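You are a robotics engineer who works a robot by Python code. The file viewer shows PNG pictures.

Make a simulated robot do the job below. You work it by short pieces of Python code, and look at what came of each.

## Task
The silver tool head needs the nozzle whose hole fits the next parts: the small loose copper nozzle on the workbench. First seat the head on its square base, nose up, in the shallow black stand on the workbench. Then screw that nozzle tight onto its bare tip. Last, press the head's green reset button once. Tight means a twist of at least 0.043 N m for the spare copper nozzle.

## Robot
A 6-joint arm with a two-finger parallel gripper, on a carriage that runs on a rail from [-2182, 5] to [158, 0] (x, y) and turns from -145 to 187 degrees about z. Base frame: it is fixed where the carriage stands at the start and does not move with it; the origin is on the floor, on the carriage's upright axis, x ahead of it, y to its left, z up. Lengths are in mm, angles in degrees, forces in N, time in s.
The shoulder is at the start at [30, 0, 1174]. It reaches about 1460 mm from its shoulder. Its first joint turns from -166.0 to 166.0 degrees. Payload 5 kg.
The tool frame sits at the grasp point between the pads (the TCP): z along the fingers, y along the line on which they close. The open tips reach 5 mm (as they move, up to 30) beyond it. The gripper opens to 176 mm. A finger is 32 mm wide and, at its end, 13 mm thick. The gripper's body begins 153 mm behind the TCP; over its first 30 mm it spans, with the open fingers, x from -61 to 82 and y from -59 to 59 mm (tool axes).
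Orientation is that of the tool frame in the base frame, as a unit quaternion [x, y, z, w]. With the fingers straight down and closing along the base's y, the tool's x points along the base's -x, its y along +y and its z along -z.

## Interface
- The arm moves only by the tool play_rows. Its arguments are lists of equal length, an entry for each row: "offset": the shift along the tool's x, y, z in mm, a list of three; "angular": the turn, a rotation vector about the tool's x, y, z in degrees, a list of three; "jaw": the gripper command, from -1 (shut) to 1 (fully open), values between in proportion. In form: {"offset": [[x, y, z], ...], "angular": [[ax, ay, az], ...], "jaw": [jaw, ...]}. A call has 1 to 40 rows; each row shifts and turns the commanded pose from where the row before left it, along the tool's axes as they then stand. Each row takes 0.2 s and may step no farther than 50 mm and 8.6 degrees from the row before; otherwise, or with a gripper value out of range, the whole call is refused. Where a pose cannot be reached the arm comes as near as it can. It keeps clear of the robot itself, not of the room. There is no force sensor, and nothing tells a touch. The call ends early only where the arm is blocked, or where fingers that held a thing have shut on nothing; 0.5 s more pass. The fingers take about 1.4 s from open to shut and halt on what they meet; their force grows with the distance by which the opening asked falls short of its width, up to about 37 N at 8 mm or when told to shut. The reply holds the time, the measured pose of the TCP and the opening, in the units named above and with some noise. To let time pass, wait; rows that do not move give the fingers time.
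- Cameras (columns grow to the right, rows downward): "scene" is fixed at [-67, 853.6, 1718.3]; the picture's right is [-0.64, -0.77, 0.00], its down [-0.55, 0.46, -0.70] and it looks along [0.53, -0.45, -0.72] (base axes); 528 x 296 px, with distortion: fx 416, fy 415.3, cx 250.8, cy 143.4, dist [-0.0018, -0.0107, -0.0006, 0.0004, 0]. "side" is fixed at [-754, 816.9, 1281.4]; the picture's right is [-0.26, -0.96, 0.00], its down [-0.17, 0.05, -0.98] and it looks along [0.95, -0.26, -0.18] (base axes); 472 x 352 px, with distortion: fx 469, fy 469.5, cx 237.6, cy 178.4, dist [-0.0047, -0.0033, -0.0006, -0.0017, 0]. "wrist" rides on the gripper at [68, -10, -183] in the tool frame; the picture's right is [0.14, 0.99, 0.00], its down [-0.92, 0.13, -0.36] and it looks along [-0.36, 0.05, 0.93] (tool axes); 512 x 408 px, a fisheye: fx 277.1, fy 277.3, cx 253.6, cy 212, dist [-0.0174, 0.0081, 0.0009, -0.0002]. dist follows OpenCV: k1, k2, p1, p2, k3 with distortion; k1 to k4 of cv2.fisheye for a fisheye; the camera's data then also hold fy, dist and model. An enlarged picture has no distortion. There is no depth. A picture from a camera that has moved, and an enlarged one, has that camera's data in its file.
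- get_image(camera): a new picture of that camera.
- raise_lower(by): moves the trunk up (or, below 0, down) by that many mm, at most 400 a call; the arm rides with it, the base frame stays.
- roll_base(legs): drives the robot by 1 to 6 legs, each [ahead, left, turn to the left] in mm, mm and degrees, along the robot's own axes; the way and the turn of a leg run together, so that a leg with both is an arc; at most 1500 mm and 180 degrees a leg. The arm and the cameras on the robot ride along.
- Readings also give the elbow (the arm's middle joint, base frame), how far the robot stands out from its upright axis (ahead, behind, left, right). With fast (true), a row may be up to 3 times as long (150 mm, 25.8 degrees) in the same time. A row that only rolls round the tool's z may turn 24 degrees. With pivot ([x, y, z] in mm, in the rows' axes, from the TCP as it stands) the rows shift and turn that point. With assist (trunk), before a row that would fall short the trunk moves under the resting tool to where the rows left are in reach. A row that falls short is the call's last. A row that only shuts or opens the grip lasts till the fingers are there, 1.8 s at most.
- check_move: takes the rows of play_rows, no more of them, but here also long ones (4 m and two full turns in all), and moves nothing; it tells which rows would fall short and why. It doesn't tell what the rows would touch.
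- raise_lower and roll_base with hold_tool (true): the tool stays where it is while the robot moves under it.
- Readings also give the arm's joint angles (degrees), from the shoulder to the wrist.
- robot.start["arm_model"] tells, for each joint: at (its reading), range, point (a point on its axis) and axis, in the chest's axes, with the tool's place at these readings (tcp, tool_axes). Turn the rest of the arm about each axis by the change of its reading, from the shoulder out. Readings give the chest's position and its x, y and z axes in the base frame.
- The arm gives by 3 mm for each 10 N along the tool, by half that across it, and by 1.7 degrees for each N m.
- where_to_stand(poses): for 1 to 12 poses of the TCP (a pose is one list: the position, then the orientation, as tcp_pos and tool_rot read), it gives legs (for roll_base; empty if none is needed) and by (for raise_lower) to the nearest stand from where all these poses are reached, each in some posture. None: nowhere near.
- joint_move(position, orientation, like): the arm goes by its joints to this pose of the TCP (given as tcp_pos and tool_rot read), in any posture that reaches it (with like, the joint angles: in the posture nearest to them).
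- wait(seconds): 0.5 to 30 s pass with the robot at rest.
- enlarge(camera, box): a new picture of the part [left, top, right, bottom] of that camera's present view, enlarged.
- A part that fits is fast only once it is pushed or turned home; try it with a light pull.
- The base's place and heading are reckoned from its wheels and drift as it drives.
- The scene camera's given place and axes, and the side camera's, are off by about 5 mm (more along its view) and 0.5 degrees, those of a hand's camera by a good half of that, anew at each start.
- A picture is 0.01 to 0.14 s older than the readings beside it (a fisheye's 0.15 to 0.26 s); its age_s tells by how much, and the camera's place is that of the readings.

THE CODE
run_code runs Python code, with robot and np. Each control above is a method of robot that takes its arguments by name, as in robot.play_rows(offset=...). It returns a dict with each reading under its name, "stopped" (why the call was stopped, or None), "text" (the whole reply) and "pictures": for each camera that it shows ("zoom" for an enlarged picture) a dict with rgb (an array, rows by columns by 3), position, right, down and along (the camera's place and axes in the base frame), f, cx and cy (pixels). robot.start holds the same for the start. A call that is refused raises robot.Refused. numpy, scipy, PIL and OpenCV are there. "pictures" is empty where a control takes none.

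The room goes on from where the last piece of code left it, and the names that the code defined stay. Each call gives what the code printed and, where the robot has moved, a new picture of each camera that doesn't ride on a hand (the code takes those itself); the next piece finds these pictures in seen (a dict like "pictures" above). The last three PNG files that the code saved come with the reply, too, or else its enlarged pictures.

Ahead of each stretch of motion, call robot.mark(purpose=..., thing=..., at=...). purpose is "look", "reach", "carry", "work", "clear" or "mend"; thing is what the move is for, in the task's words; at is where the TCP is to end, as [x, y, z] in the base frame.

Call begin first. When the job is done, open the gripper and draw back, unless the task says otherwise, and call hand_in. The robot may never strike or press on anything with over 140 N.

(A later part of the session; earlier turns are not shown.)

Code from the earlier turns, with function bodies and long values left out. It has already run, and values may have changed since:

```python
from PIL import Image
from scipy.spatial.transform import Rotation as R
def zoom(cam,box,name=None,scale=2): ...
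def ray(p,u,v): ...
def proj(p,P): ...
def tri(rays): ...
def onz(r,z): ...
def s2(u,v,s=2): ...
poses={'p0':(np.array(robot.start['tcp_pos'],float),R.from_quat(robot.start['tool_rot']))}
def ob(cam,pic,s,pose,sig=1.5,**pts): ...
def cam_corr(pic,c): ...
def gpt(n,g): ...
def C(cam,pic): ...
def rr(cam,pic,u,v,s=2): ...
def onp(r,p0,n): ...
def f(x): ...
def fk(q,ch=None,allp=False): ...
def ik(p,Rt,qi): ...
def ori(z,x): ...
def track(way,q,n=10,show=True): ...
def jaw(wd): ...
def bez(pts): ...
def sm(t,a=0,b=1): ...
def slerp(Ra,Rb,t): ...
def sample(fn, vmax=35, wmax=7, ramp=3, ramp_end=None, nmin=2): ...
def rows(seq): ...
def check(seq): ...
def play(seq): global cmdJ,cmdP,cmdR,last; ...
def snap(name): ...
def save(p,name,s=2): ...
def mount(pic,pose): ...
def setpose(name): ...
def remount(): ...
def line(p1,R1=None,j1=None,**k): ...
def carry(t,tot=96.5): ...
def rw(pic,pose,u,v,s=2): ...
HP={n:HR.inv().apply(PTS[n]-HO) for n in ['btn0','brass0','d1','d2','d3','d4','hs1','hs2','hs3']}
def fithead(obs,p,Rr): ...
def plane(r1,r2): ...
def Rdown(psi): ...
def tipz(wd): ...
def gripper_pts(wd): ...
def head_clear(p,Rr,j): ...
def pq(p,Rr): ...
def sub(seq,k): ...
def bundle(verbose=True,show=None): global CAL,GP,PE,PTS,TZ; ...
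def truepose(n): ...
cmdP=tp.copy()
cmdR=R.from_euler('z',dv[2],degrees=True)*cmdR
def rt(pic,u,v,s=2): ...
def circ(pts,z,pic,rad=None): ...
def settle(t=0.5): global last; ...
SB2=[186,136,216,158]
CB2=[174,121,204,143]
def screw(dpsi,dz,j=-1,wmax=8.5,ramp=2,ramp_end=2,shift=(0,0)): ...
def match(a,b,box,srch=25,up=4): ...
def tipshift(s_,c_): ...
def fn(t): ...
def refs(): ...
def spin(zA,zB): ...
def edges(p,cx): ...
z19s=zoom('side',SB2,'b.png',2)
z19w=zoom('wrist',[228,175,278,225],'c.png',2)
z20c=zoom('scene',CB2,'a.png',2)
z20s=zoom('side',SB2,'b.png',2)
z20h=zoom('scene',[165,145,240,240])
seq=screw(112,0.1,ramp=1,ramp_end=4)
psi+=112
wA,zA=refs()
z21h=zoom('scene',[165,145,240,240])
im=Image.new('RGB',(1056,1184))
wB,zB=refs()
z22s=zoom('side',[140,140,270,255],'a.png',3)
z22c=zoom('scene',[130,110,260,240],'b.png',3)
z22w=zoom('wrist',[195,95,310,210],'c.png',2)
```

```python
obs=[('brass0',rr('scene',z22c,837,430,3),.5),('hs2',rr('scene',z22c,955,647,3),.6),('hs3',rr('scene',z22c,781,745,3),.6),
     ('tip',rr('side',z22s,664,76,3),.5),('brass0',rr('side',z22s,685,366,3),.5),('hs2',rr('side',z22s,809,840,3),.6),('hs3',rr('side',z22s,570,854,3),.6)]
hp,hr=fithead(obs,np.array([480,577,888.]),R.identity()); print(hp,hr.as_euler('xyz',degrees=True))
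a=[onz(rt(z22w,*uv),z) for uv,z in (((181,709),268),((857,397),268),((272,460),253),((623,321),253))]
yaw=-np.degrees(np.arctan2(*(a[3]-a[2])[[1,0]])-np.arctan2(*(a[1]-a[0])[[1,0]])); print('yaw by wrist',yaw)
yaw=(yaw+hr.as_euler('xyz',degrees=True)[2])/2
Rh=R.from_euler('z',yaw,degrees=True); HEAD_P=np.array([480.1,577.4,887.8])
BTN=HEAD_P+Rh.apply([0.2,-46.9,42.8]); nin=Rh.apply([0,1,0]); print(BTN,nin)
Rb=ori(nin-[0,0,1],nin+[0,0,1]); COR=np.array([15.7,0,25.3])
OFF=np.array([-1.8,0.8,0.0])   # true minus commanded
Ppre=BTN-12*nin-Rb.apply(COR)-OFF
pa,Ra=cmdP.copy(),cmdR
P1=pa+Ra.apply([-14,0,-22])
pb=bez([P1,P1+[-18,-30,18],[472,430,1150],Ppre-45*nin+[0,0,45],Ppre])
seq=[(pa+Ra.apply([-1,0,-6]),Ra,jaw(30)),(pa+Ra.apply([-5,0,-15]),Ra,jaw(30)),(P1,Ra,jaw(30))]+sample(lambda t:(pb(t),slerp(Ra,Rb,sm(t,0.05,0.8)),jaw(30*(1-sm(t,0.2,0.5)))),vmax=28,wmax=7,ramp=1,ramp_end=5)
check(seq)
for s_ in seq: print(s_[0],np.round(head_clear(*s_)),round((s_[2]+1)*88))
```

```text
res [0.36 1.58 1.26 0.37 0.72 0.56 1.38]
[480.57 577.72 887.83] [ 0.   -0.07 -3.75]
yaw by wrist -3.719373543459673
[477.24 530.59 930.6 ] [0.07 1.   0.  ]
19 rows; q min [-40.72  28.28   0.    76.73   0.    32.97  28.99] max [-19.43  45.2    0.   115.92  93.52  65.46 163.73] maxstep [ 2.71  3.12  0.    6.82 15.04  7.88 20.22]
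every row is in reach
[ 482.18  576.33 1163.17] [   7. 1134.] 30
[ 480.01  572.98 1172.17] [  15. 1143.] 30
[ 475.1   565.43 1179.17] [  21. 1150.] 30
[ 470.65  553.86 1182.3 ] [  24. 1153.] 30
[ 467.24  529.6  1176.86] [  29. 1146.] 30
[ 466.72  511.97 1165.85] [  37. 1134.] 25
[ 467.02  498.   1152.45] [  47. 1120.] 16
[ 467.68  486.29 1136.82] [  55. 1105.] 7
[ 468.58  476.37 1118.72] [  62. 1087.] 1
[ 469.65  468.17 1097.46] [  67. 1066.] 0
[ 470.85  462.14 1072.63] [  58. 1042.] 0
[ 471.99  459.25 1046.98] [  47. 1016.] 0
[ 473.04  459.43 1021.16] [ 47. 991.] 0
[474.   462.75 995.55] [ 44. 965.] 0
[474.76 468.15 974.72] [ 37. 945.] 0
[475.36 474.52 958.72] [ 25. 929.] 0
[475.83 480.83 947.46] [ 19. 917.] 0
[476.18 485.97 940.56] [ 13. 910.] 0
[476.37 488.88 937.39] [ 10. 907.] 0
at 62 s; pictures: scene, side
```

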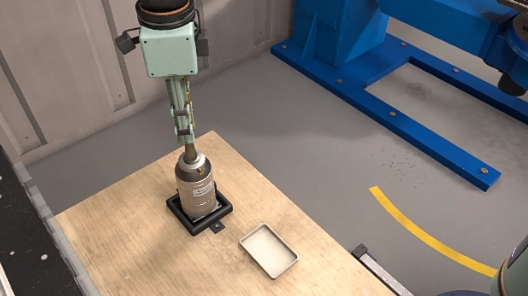

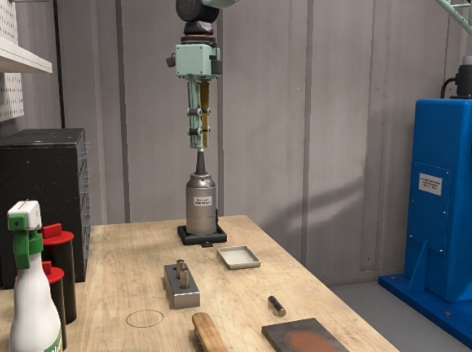

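```python
robot.mark(purpose='reach',thing='green reset button',at=(Ppre+12*nin).tolist())
r=play(seq+[seq[-1]])
SB3=[208,200,244,227]; CB3=[196,172,246,212]; WB3=[222,135,292,205]
z23s=zoom('side',SB3,'a.png',3); z23c=zoom('scene',CB3,'b.png',3); z23w=zoom('wrist',WB3,'c.png',2)
z23n=zoom('side',SB2); print(edges(z23n,452))
```

```text
t 65.8 stopped None tcp [475.6, 489.5, 939.6] err [-0.77  0.62  2.21] rot err(base) [-0.11 -0.07  0.11] grip 0.1 q [-21.0, 45.0, 0.0, 114.8, 93.4, 39.8, 29.0] chest [-218.1, -0.1, 1173.6]
(np.float64(213.74718679669917), np.float64(484.93569844789357), np.float64(23.25801986716933))
at 66 s; pictures: scene, side, a.png, b.png, c.png
```

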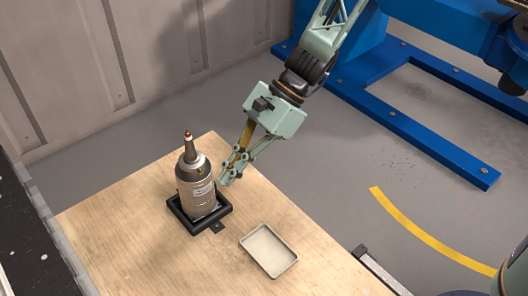

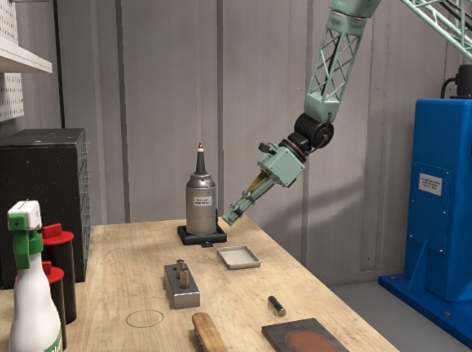

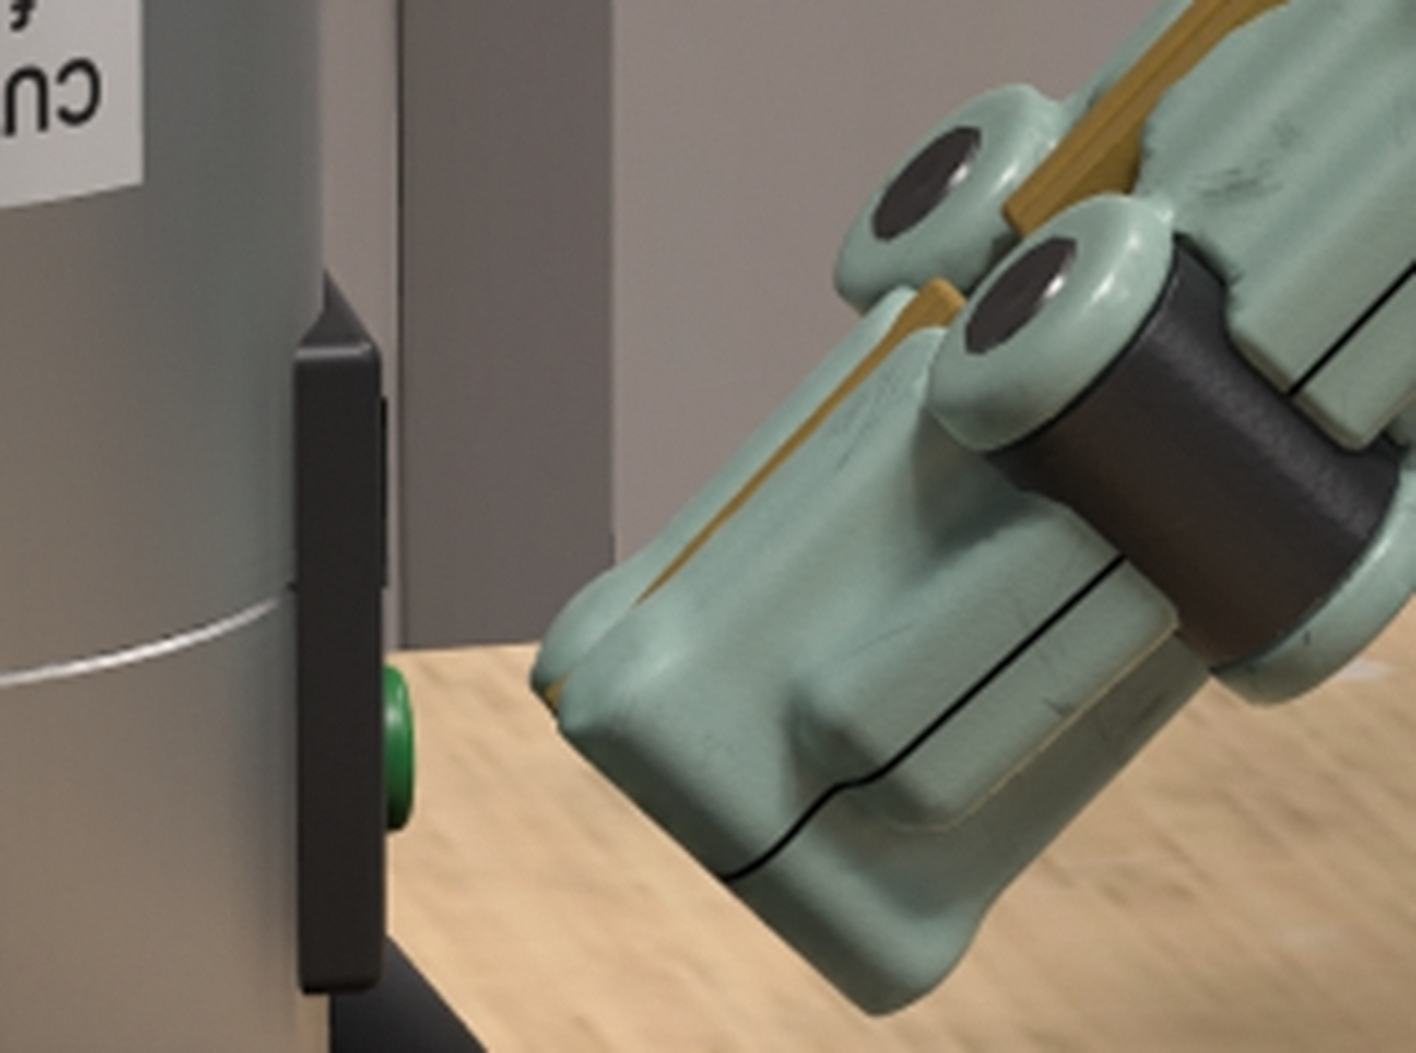

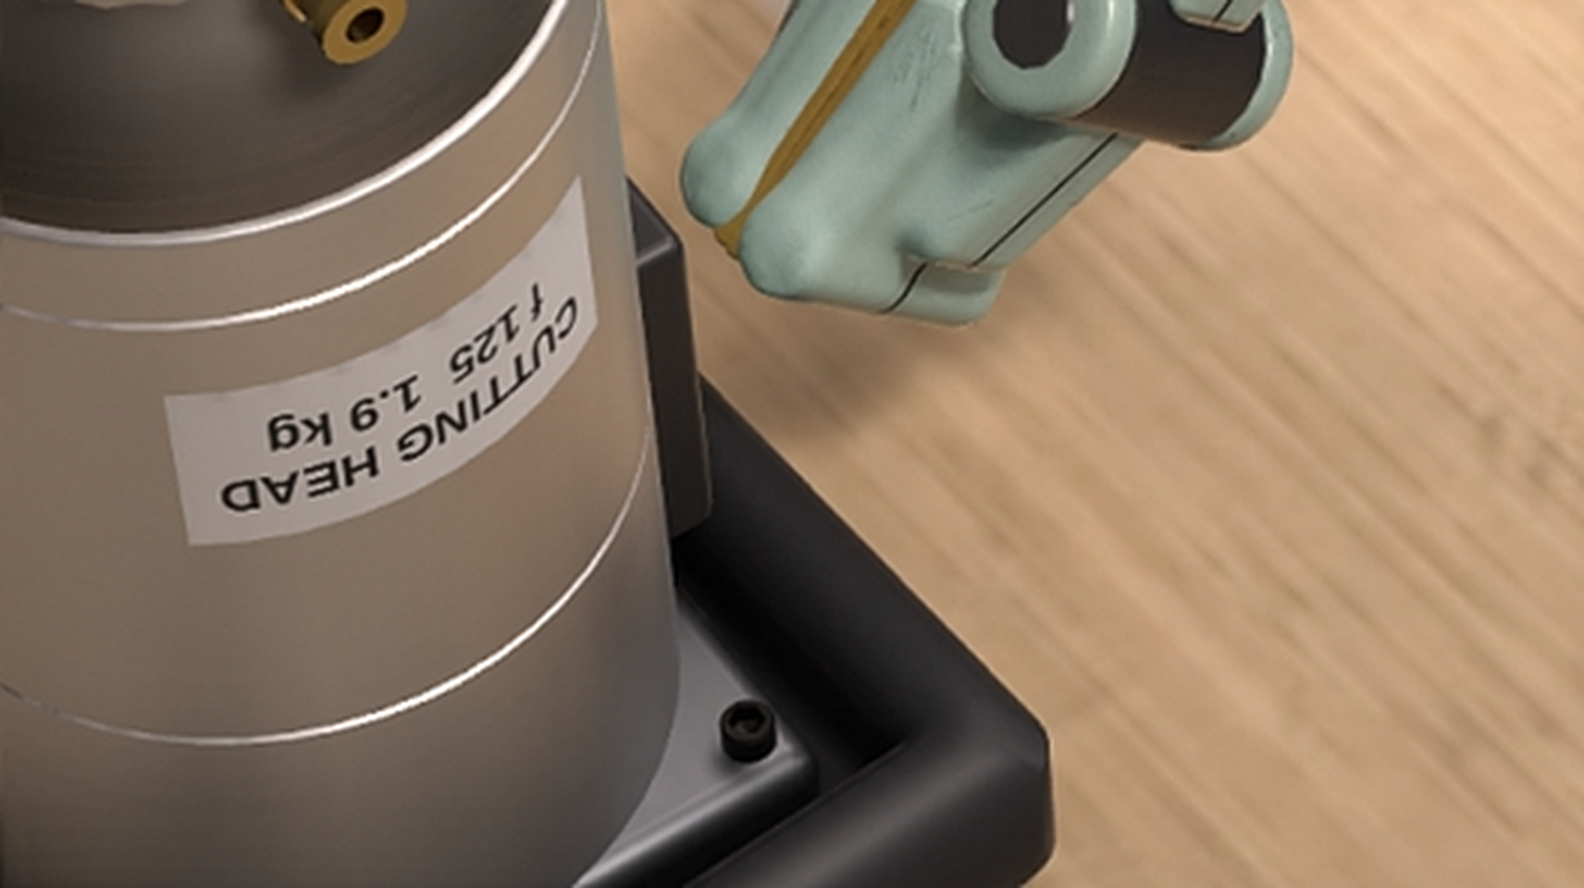

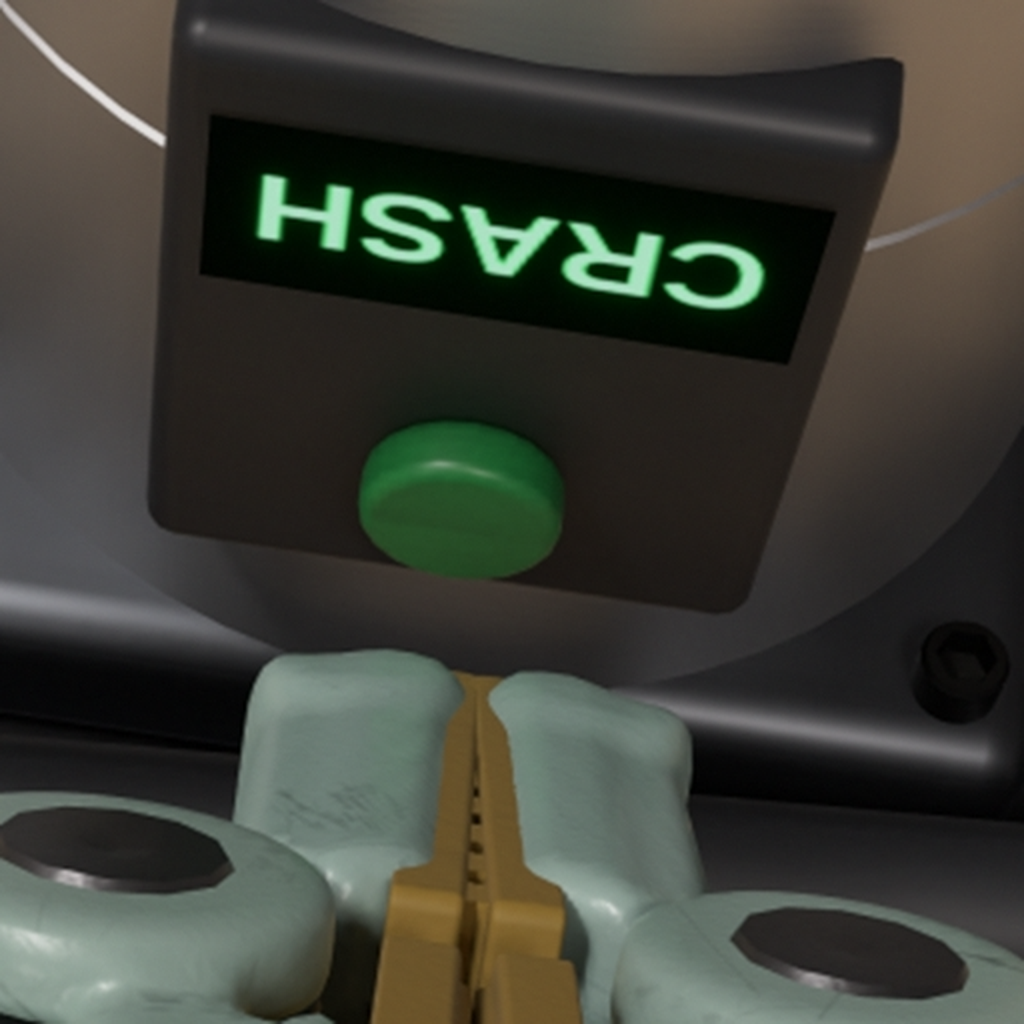

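```python
ft=tri([rr('side',z23s,546,700,3),rr('scene',z23c,724,247,3)]); print('fingertip',ft,'nominal',cmdP+cmdR.apply(COR))
bs=onp(rr('side',z23s,402,748,3),BTN,[1,-.065,0]); print('button side',bs,BTN)
print('button - fingertip (head axes)',Rh.inv().apply(bs-ft[0]))
fw=onz(rt(z23w,478,675),25.3); print('pad corner in tool',fw)
upt=cmdR.inv().apply([0,0,1]); bw=onp(rt(z23w,459,521),fw+upt*(bs-ft[0])[2],upt); print('wrist',Rh.inv().apply(cmdR.apply(bw-fw)))
poses['q23']=(cmdP.copy(),cmdR)
obw=[(n,rw(z23w,'q23',*uv),0.3) for n,uv in dict(d1=(211,114),d2=(836,211),d3=(789,365),d4=(199,273),btn0=(459,521),hs1=(964,659)).items()]
hp2,hr2=fithead(obw,HEAD_P,Rh); print(hr2.as_euler('xyz',degrees=True),'wrist pnp',Rh.inv().apply(hp2+hr2.apply(HP['btn0'])-cmdP-cmdR.apply(fw)))
save(z23n,'a.png')
```

```text
fingertip (array([477.8 , 519.63, 933.17]), [0.01, 0.01]) nominal [478.26 517.81 930.6 ]
button side [477.23 530.34 930.57] [477.24 530.59 930.6 ]
button - fingertip (head axes) [-1.27 10.65 -2.6 ]
pad corner in tool [16.06  0.1  25.3 ]
wrist [-2.02 11.56 -2.6 ]
res [0.25 0.2  0.26 0.18 0.12 0.1 ]
[ 0.15  0.09 -4.09] wrist pnp [-1.99 11.97 -3.3 ]
at 66 s; pictures: a.png
```

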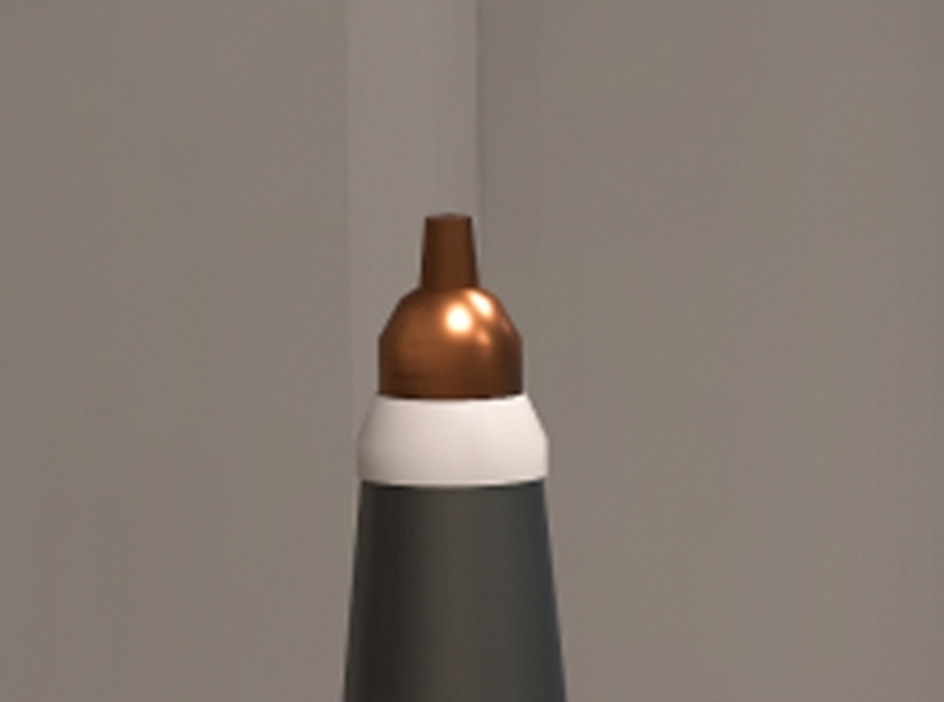

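```python
pa=cmdP.copy()
seq=[(pa+Rh.apply(d),cmdR,-1) for d in ([-0.8,2.5,-1.4],[-1.5,6,-2.6],[-1.6,9,-2.7],[-1.6,11.5,-2.7],[-1.6,13.5,-2.7],[-1.6,14.7,-2.7],[-1.6,15.2,-2.7])]
robot.mark(purpose='work',thing='green reset button',at=seq[-1][0].tolist())
r=play(seq)
z24s=zoom('side',SB3,'a.png',3); z24c=zoom('scene',CB3,'b.png',3); z24w=zoom('wrist',[222,148,292,218],'c.png',2)
```

```text
t 67.4 stopped None tcp [474.7, 503.1, 938.1] err [-1.07 -1.05  3.41] rot err(base) [-0.16 -0.26 -0.06] grip 0.1 q [-22.2, 45.3, 0.0, 114.4, 94.7, 39.3, 29.0] chest [-218.0, -0.4, 1173.6]
at 67 s; pictures: scene, side, a.png, b.png, c.png
```

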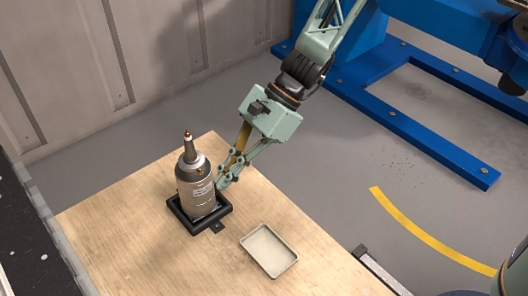

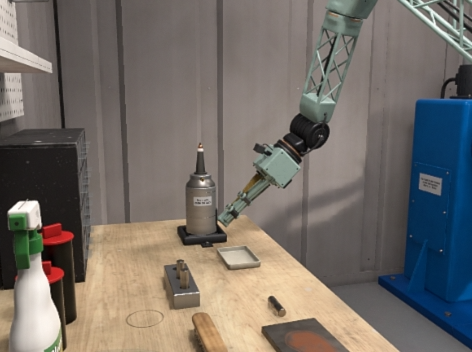

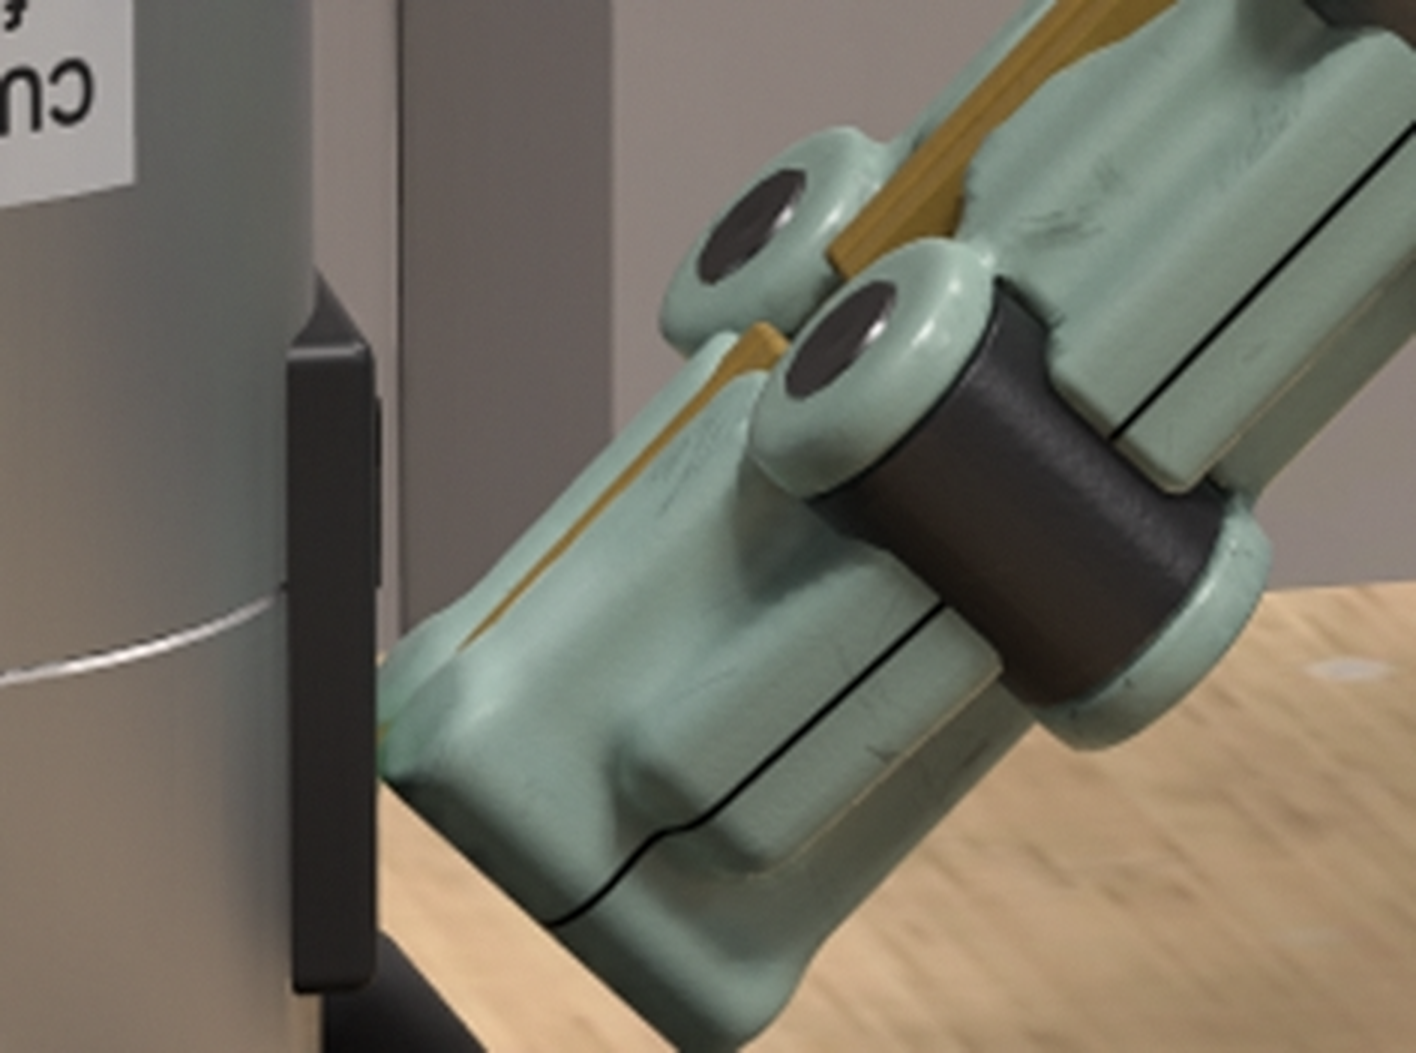

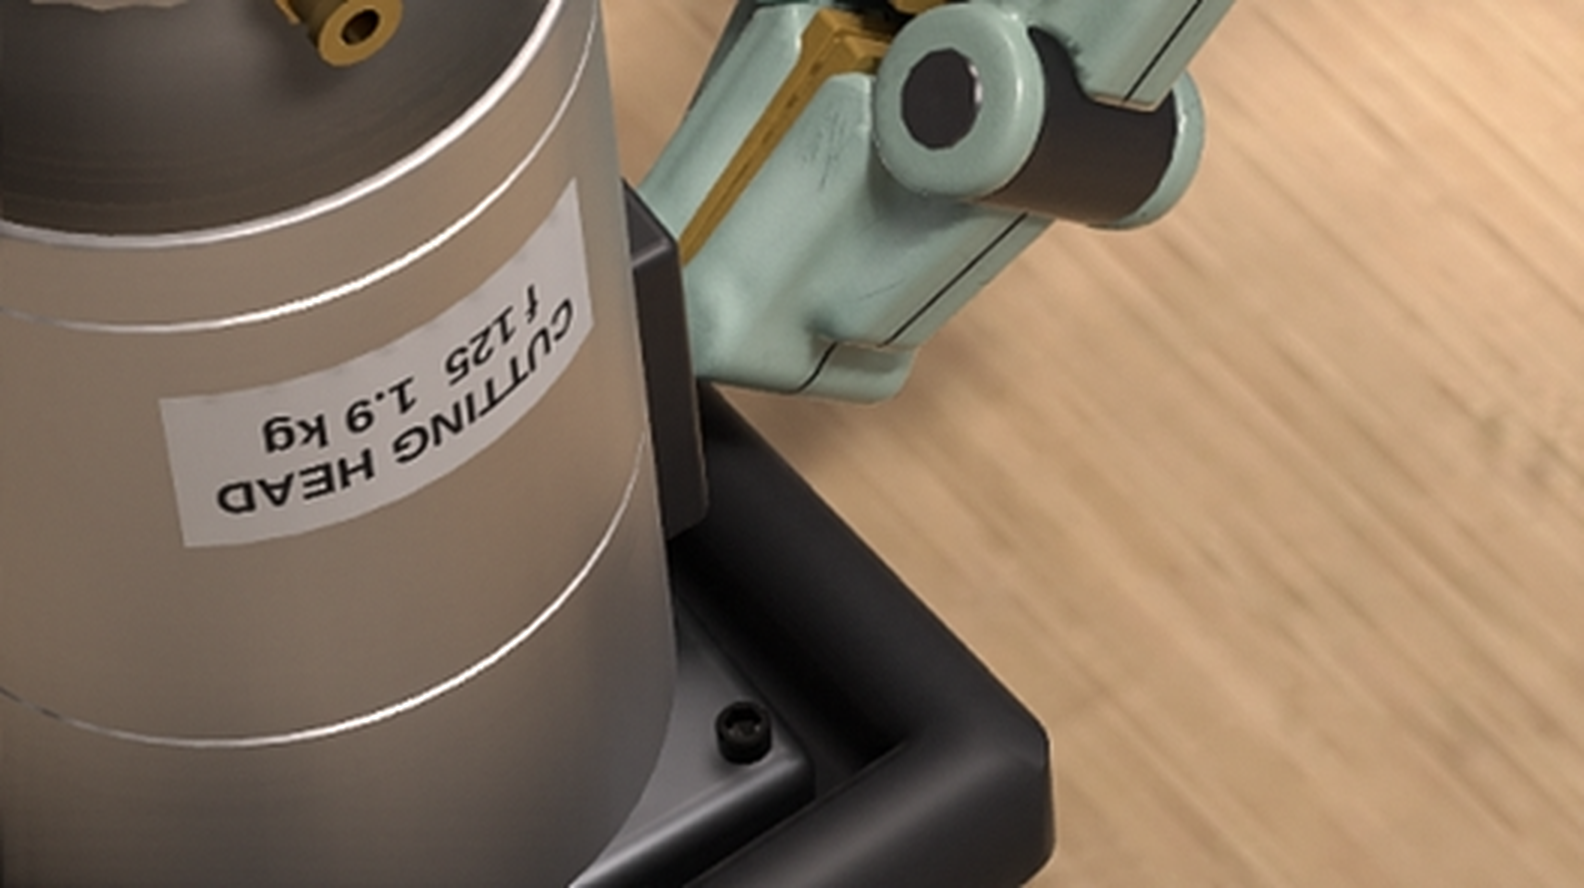

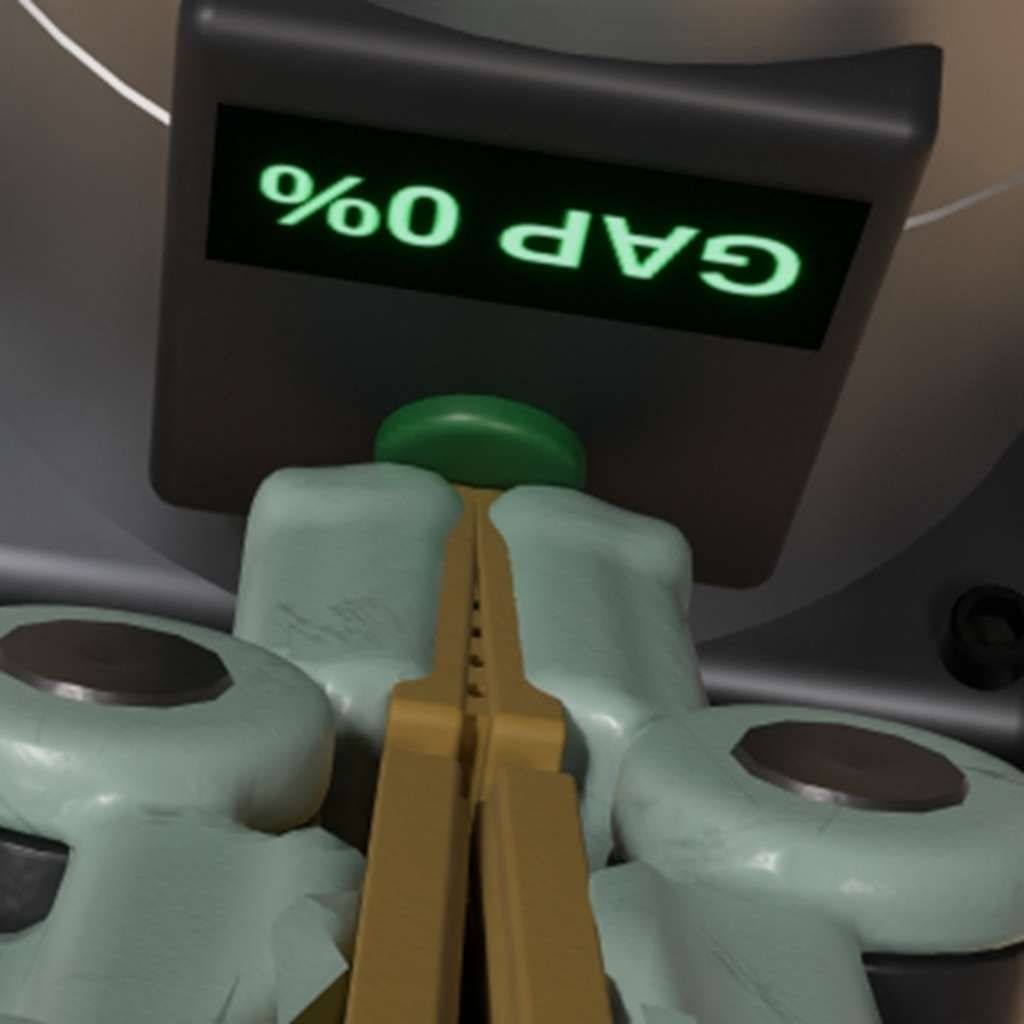

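```python
z24w2=zoom('wrist',[222,148,292,218])
seq=[(cmdP+nin*1.0,cmdR,-1)]
robot.mark(purpose='work',thing='green reset button',at=seq[-1][0].tolist())
r=play(seq+seq)
z25s=zoom('side',SB3,'a.png',3); z25w=zoom('wrist',[222,148,292,218],'c.png',2)
print(match(z24w,z25w,(190,90,880,350),15),match(z24w,z25w,(420,405,540,450),15))
```

```text
t 67.8 stopped None tcp [475.2, 504.3, 938.5] err [-0.63 -0.85  3.81] rot err(base) [-0.19 -0.29  0.02] grip 0.1 q [-22.1, 45.3, 0.0, 114.2, 94.4, 39.4, 29.2] chest [-218.2, -0.4, 1173.6]
(array([-1. ,  7.5]), 0.99) (array([-0.5,  6.5]), 0.98)
at 68 s; pictures: scene, side, a.png, c.png
```

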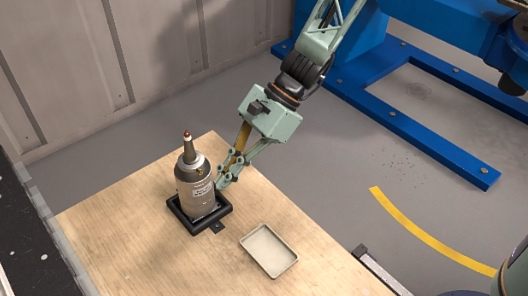

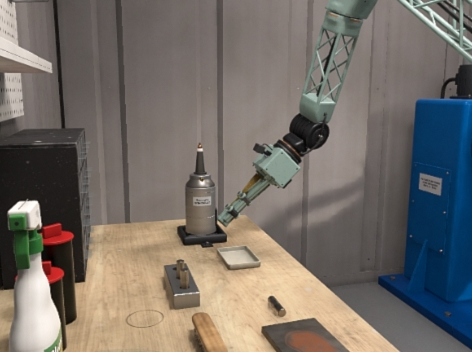

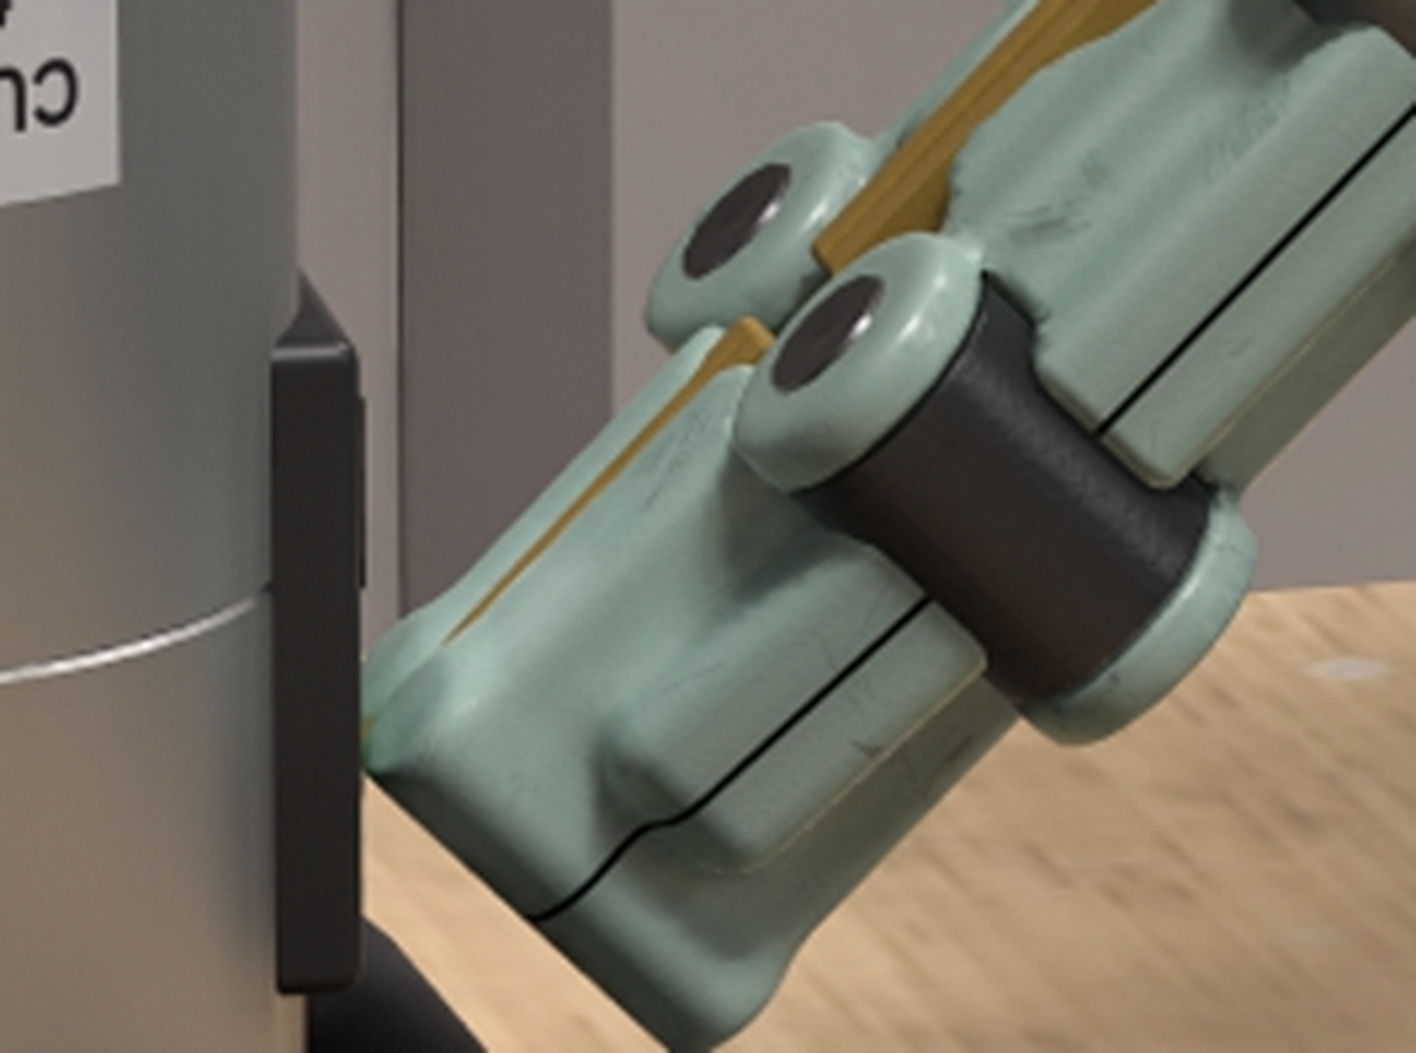

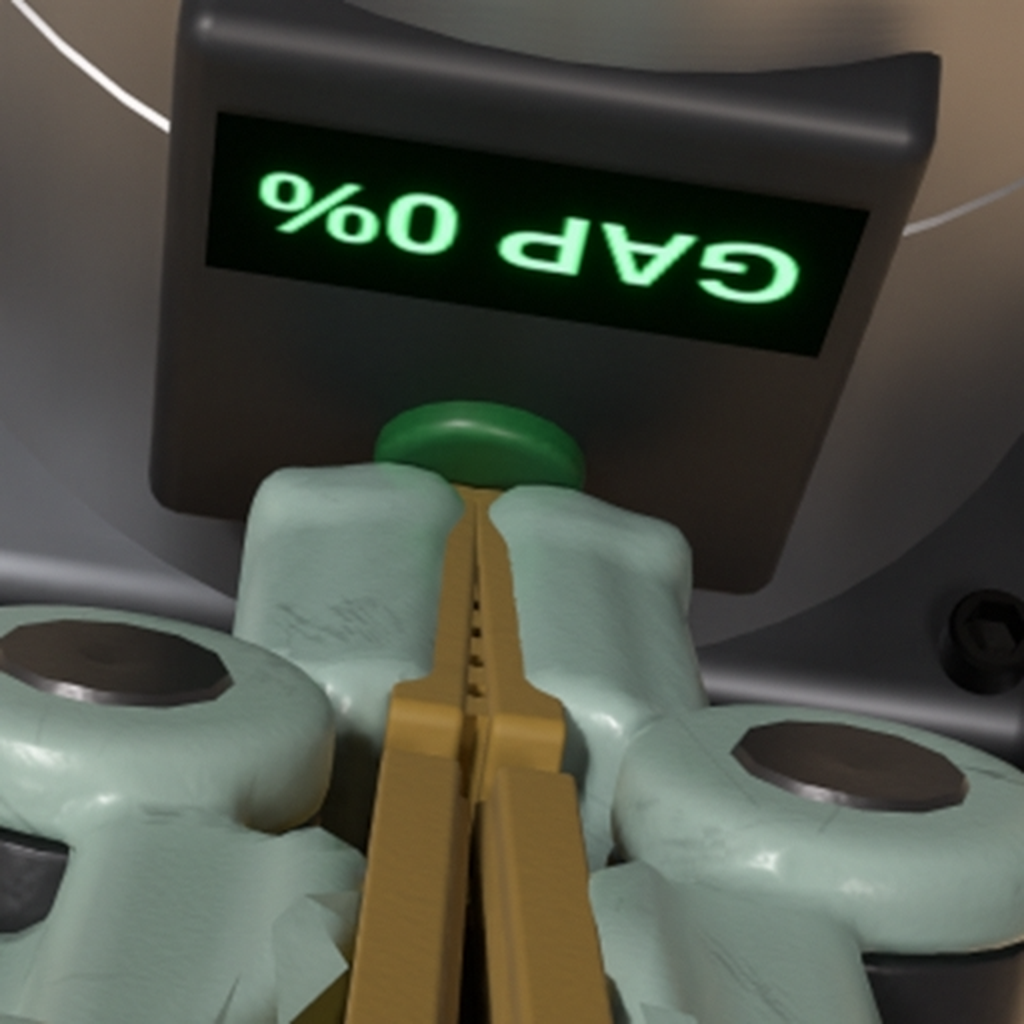

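```python
pa=cmdP.copy(); Pe=pa-100*nin+[0,0,90]
pb=bez([pa,pa-45*nin,Pe])
seq=sample(lambda t:(pb(t),cmdR,-1+2*sm(t,0.3,1.0)),vmax=24,ramp=3,ramp_end=3)
print([np.round(head_clear(*s_)).tolist() for s_ in seq]); print(robot.check_move(**rows(seq))['text'])
robot.mark(purpose='clear',thing='green reset button',at=Pe.tolist())
r=play(seq)
settle(1.0)
z26s=zoom('side',[140,135,270,255],'a.png',3)
z26c=zoom('scene',[130,110,260,240],'b.png',3)
z26w=zoom('wrist',[185,90,325,230],'c.png',2)
print(edges(zoom('side',SB2),436))
```

```text
[[0.0, 905.0], [11.0, 908.0], [27.0, 915.0], [45.0, 927.0], [79.0, 947.0], [108.0, 972.0], [127.0, 992.0], [136.0, 1004.0], [138.0, 1009.0]]
every row is in reach
t 70.1 stopped None tcp [468.4, 405.7, 1027.3] err [-0.92  0.34  2.61] rot err(base) [ 0.32 -0.29  0.38] grip 175.7 q [-14.4, 36.7, 0.0, 118.3, 82.1, 42.9, 35.8] chest [-218.2, -0.0, 1173.6]
t 71.1 tcp [468.4, 405.9, 1027.1] err [-0.92  0.54  2.41] rot err [ 0.32 -0.29  0.38] grip 175.7 q [-14.4, 36.7, 0.0, 118.3, 82.2, 42.9, 35.8]
(np.float64(215.3008709422011), np.float64(484.971278652306), np.float64(23.1278222735939))
at 71 s; pictures: scene, side, a.png, b.png, c.png
```

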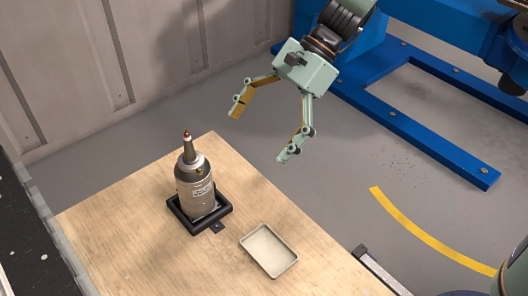

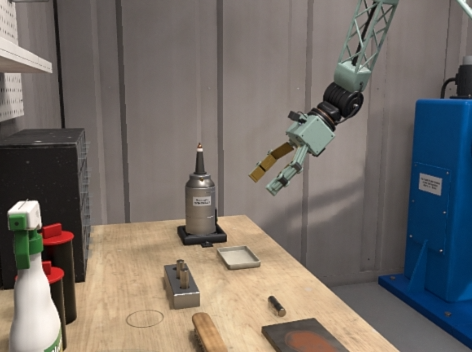

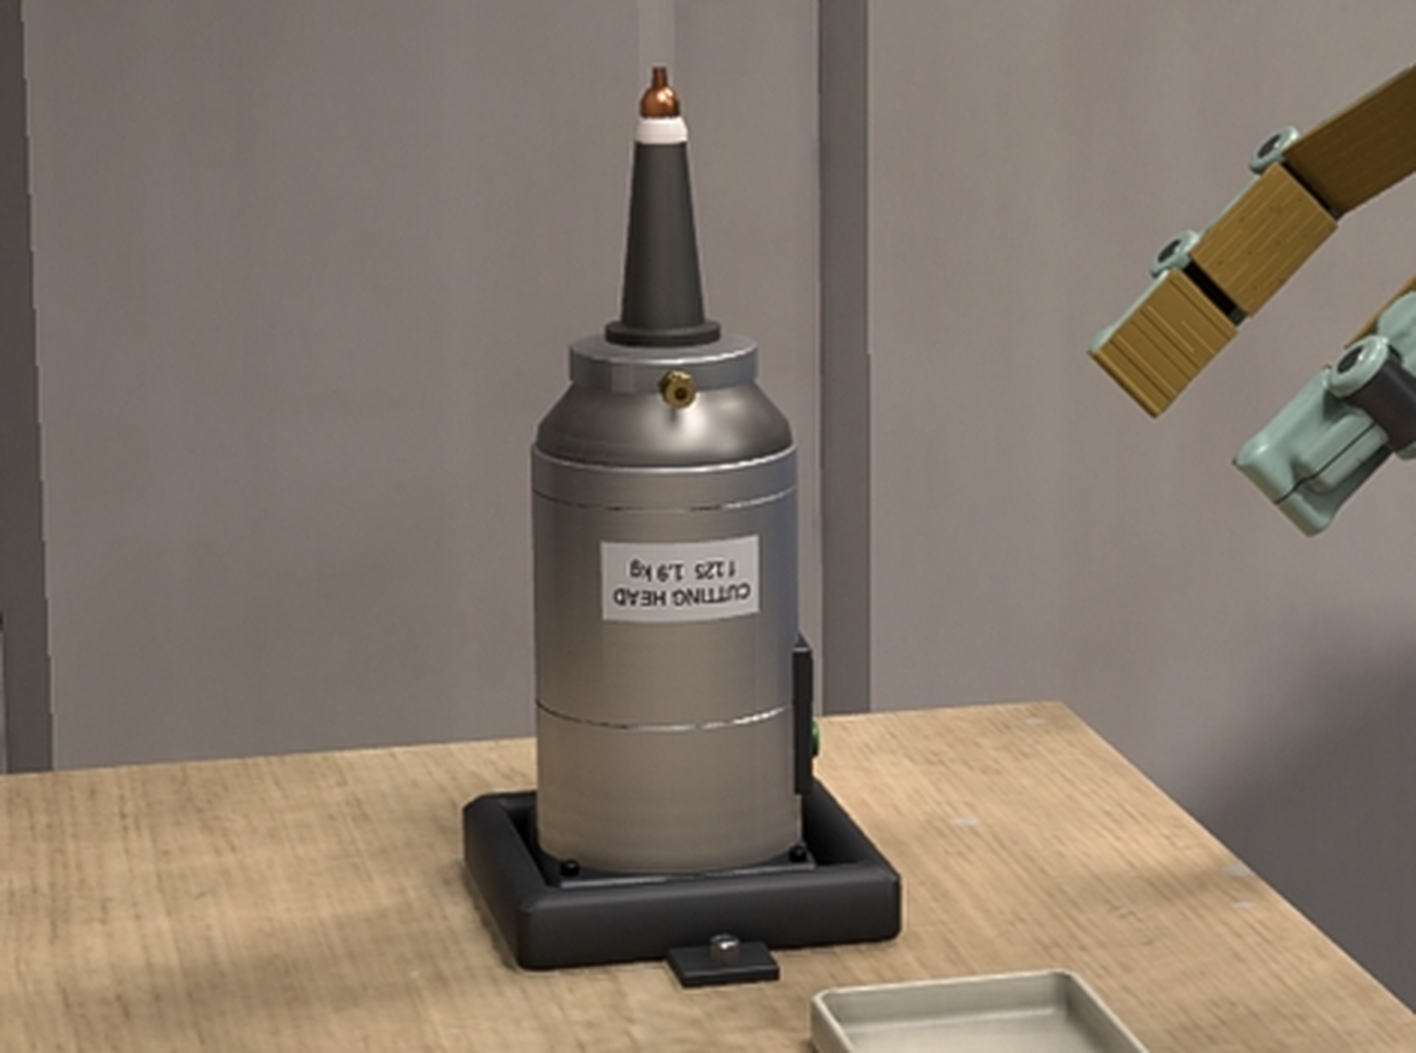

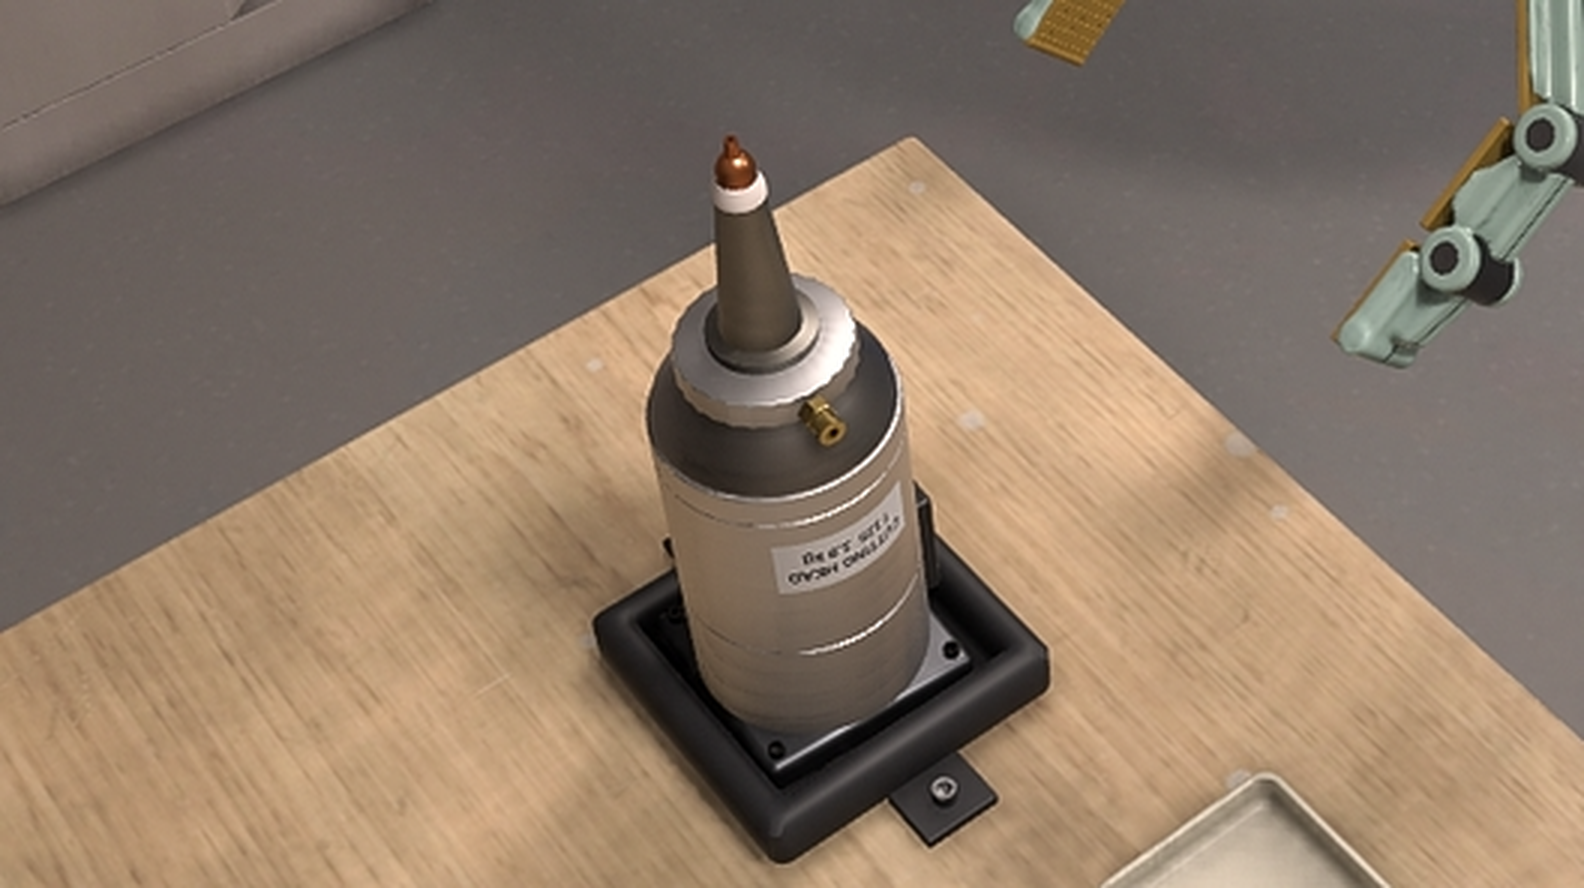

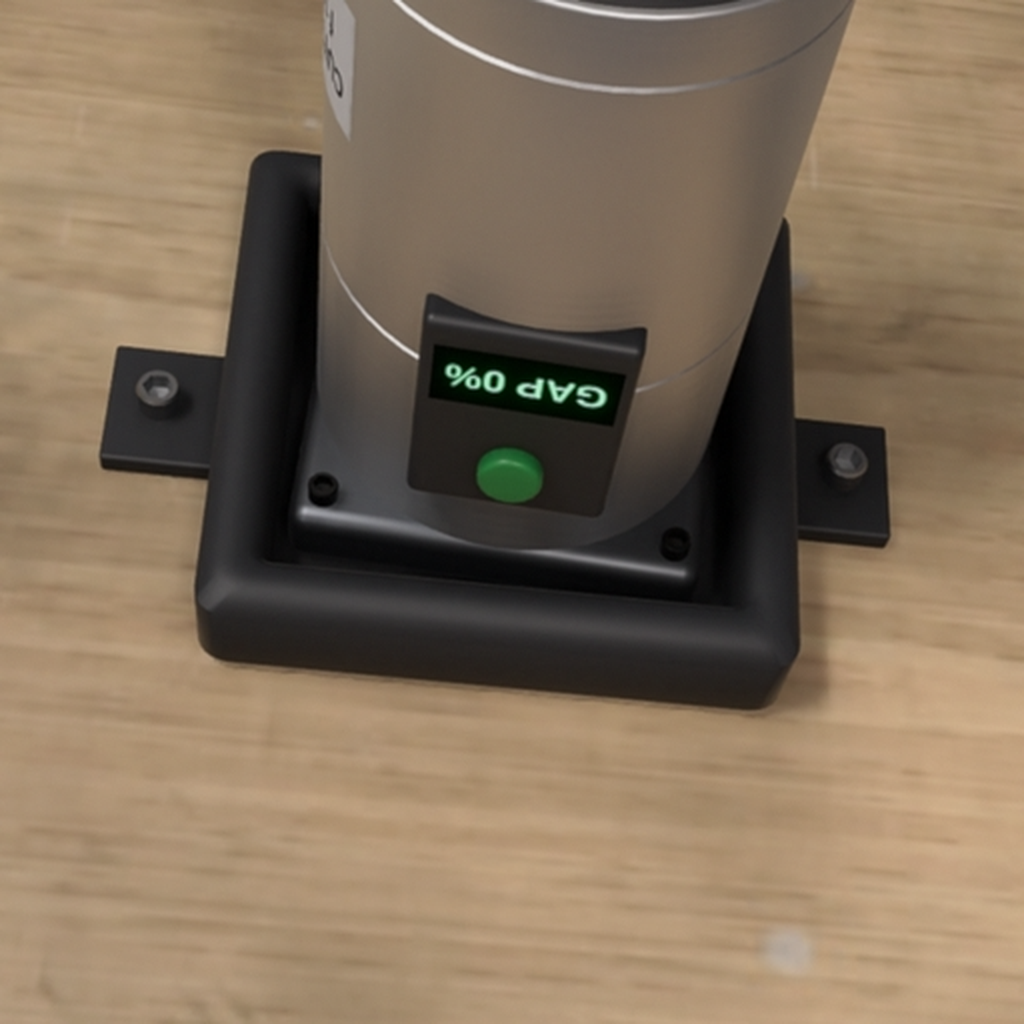

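Request:
hand_in()

```text
Handed in.
```

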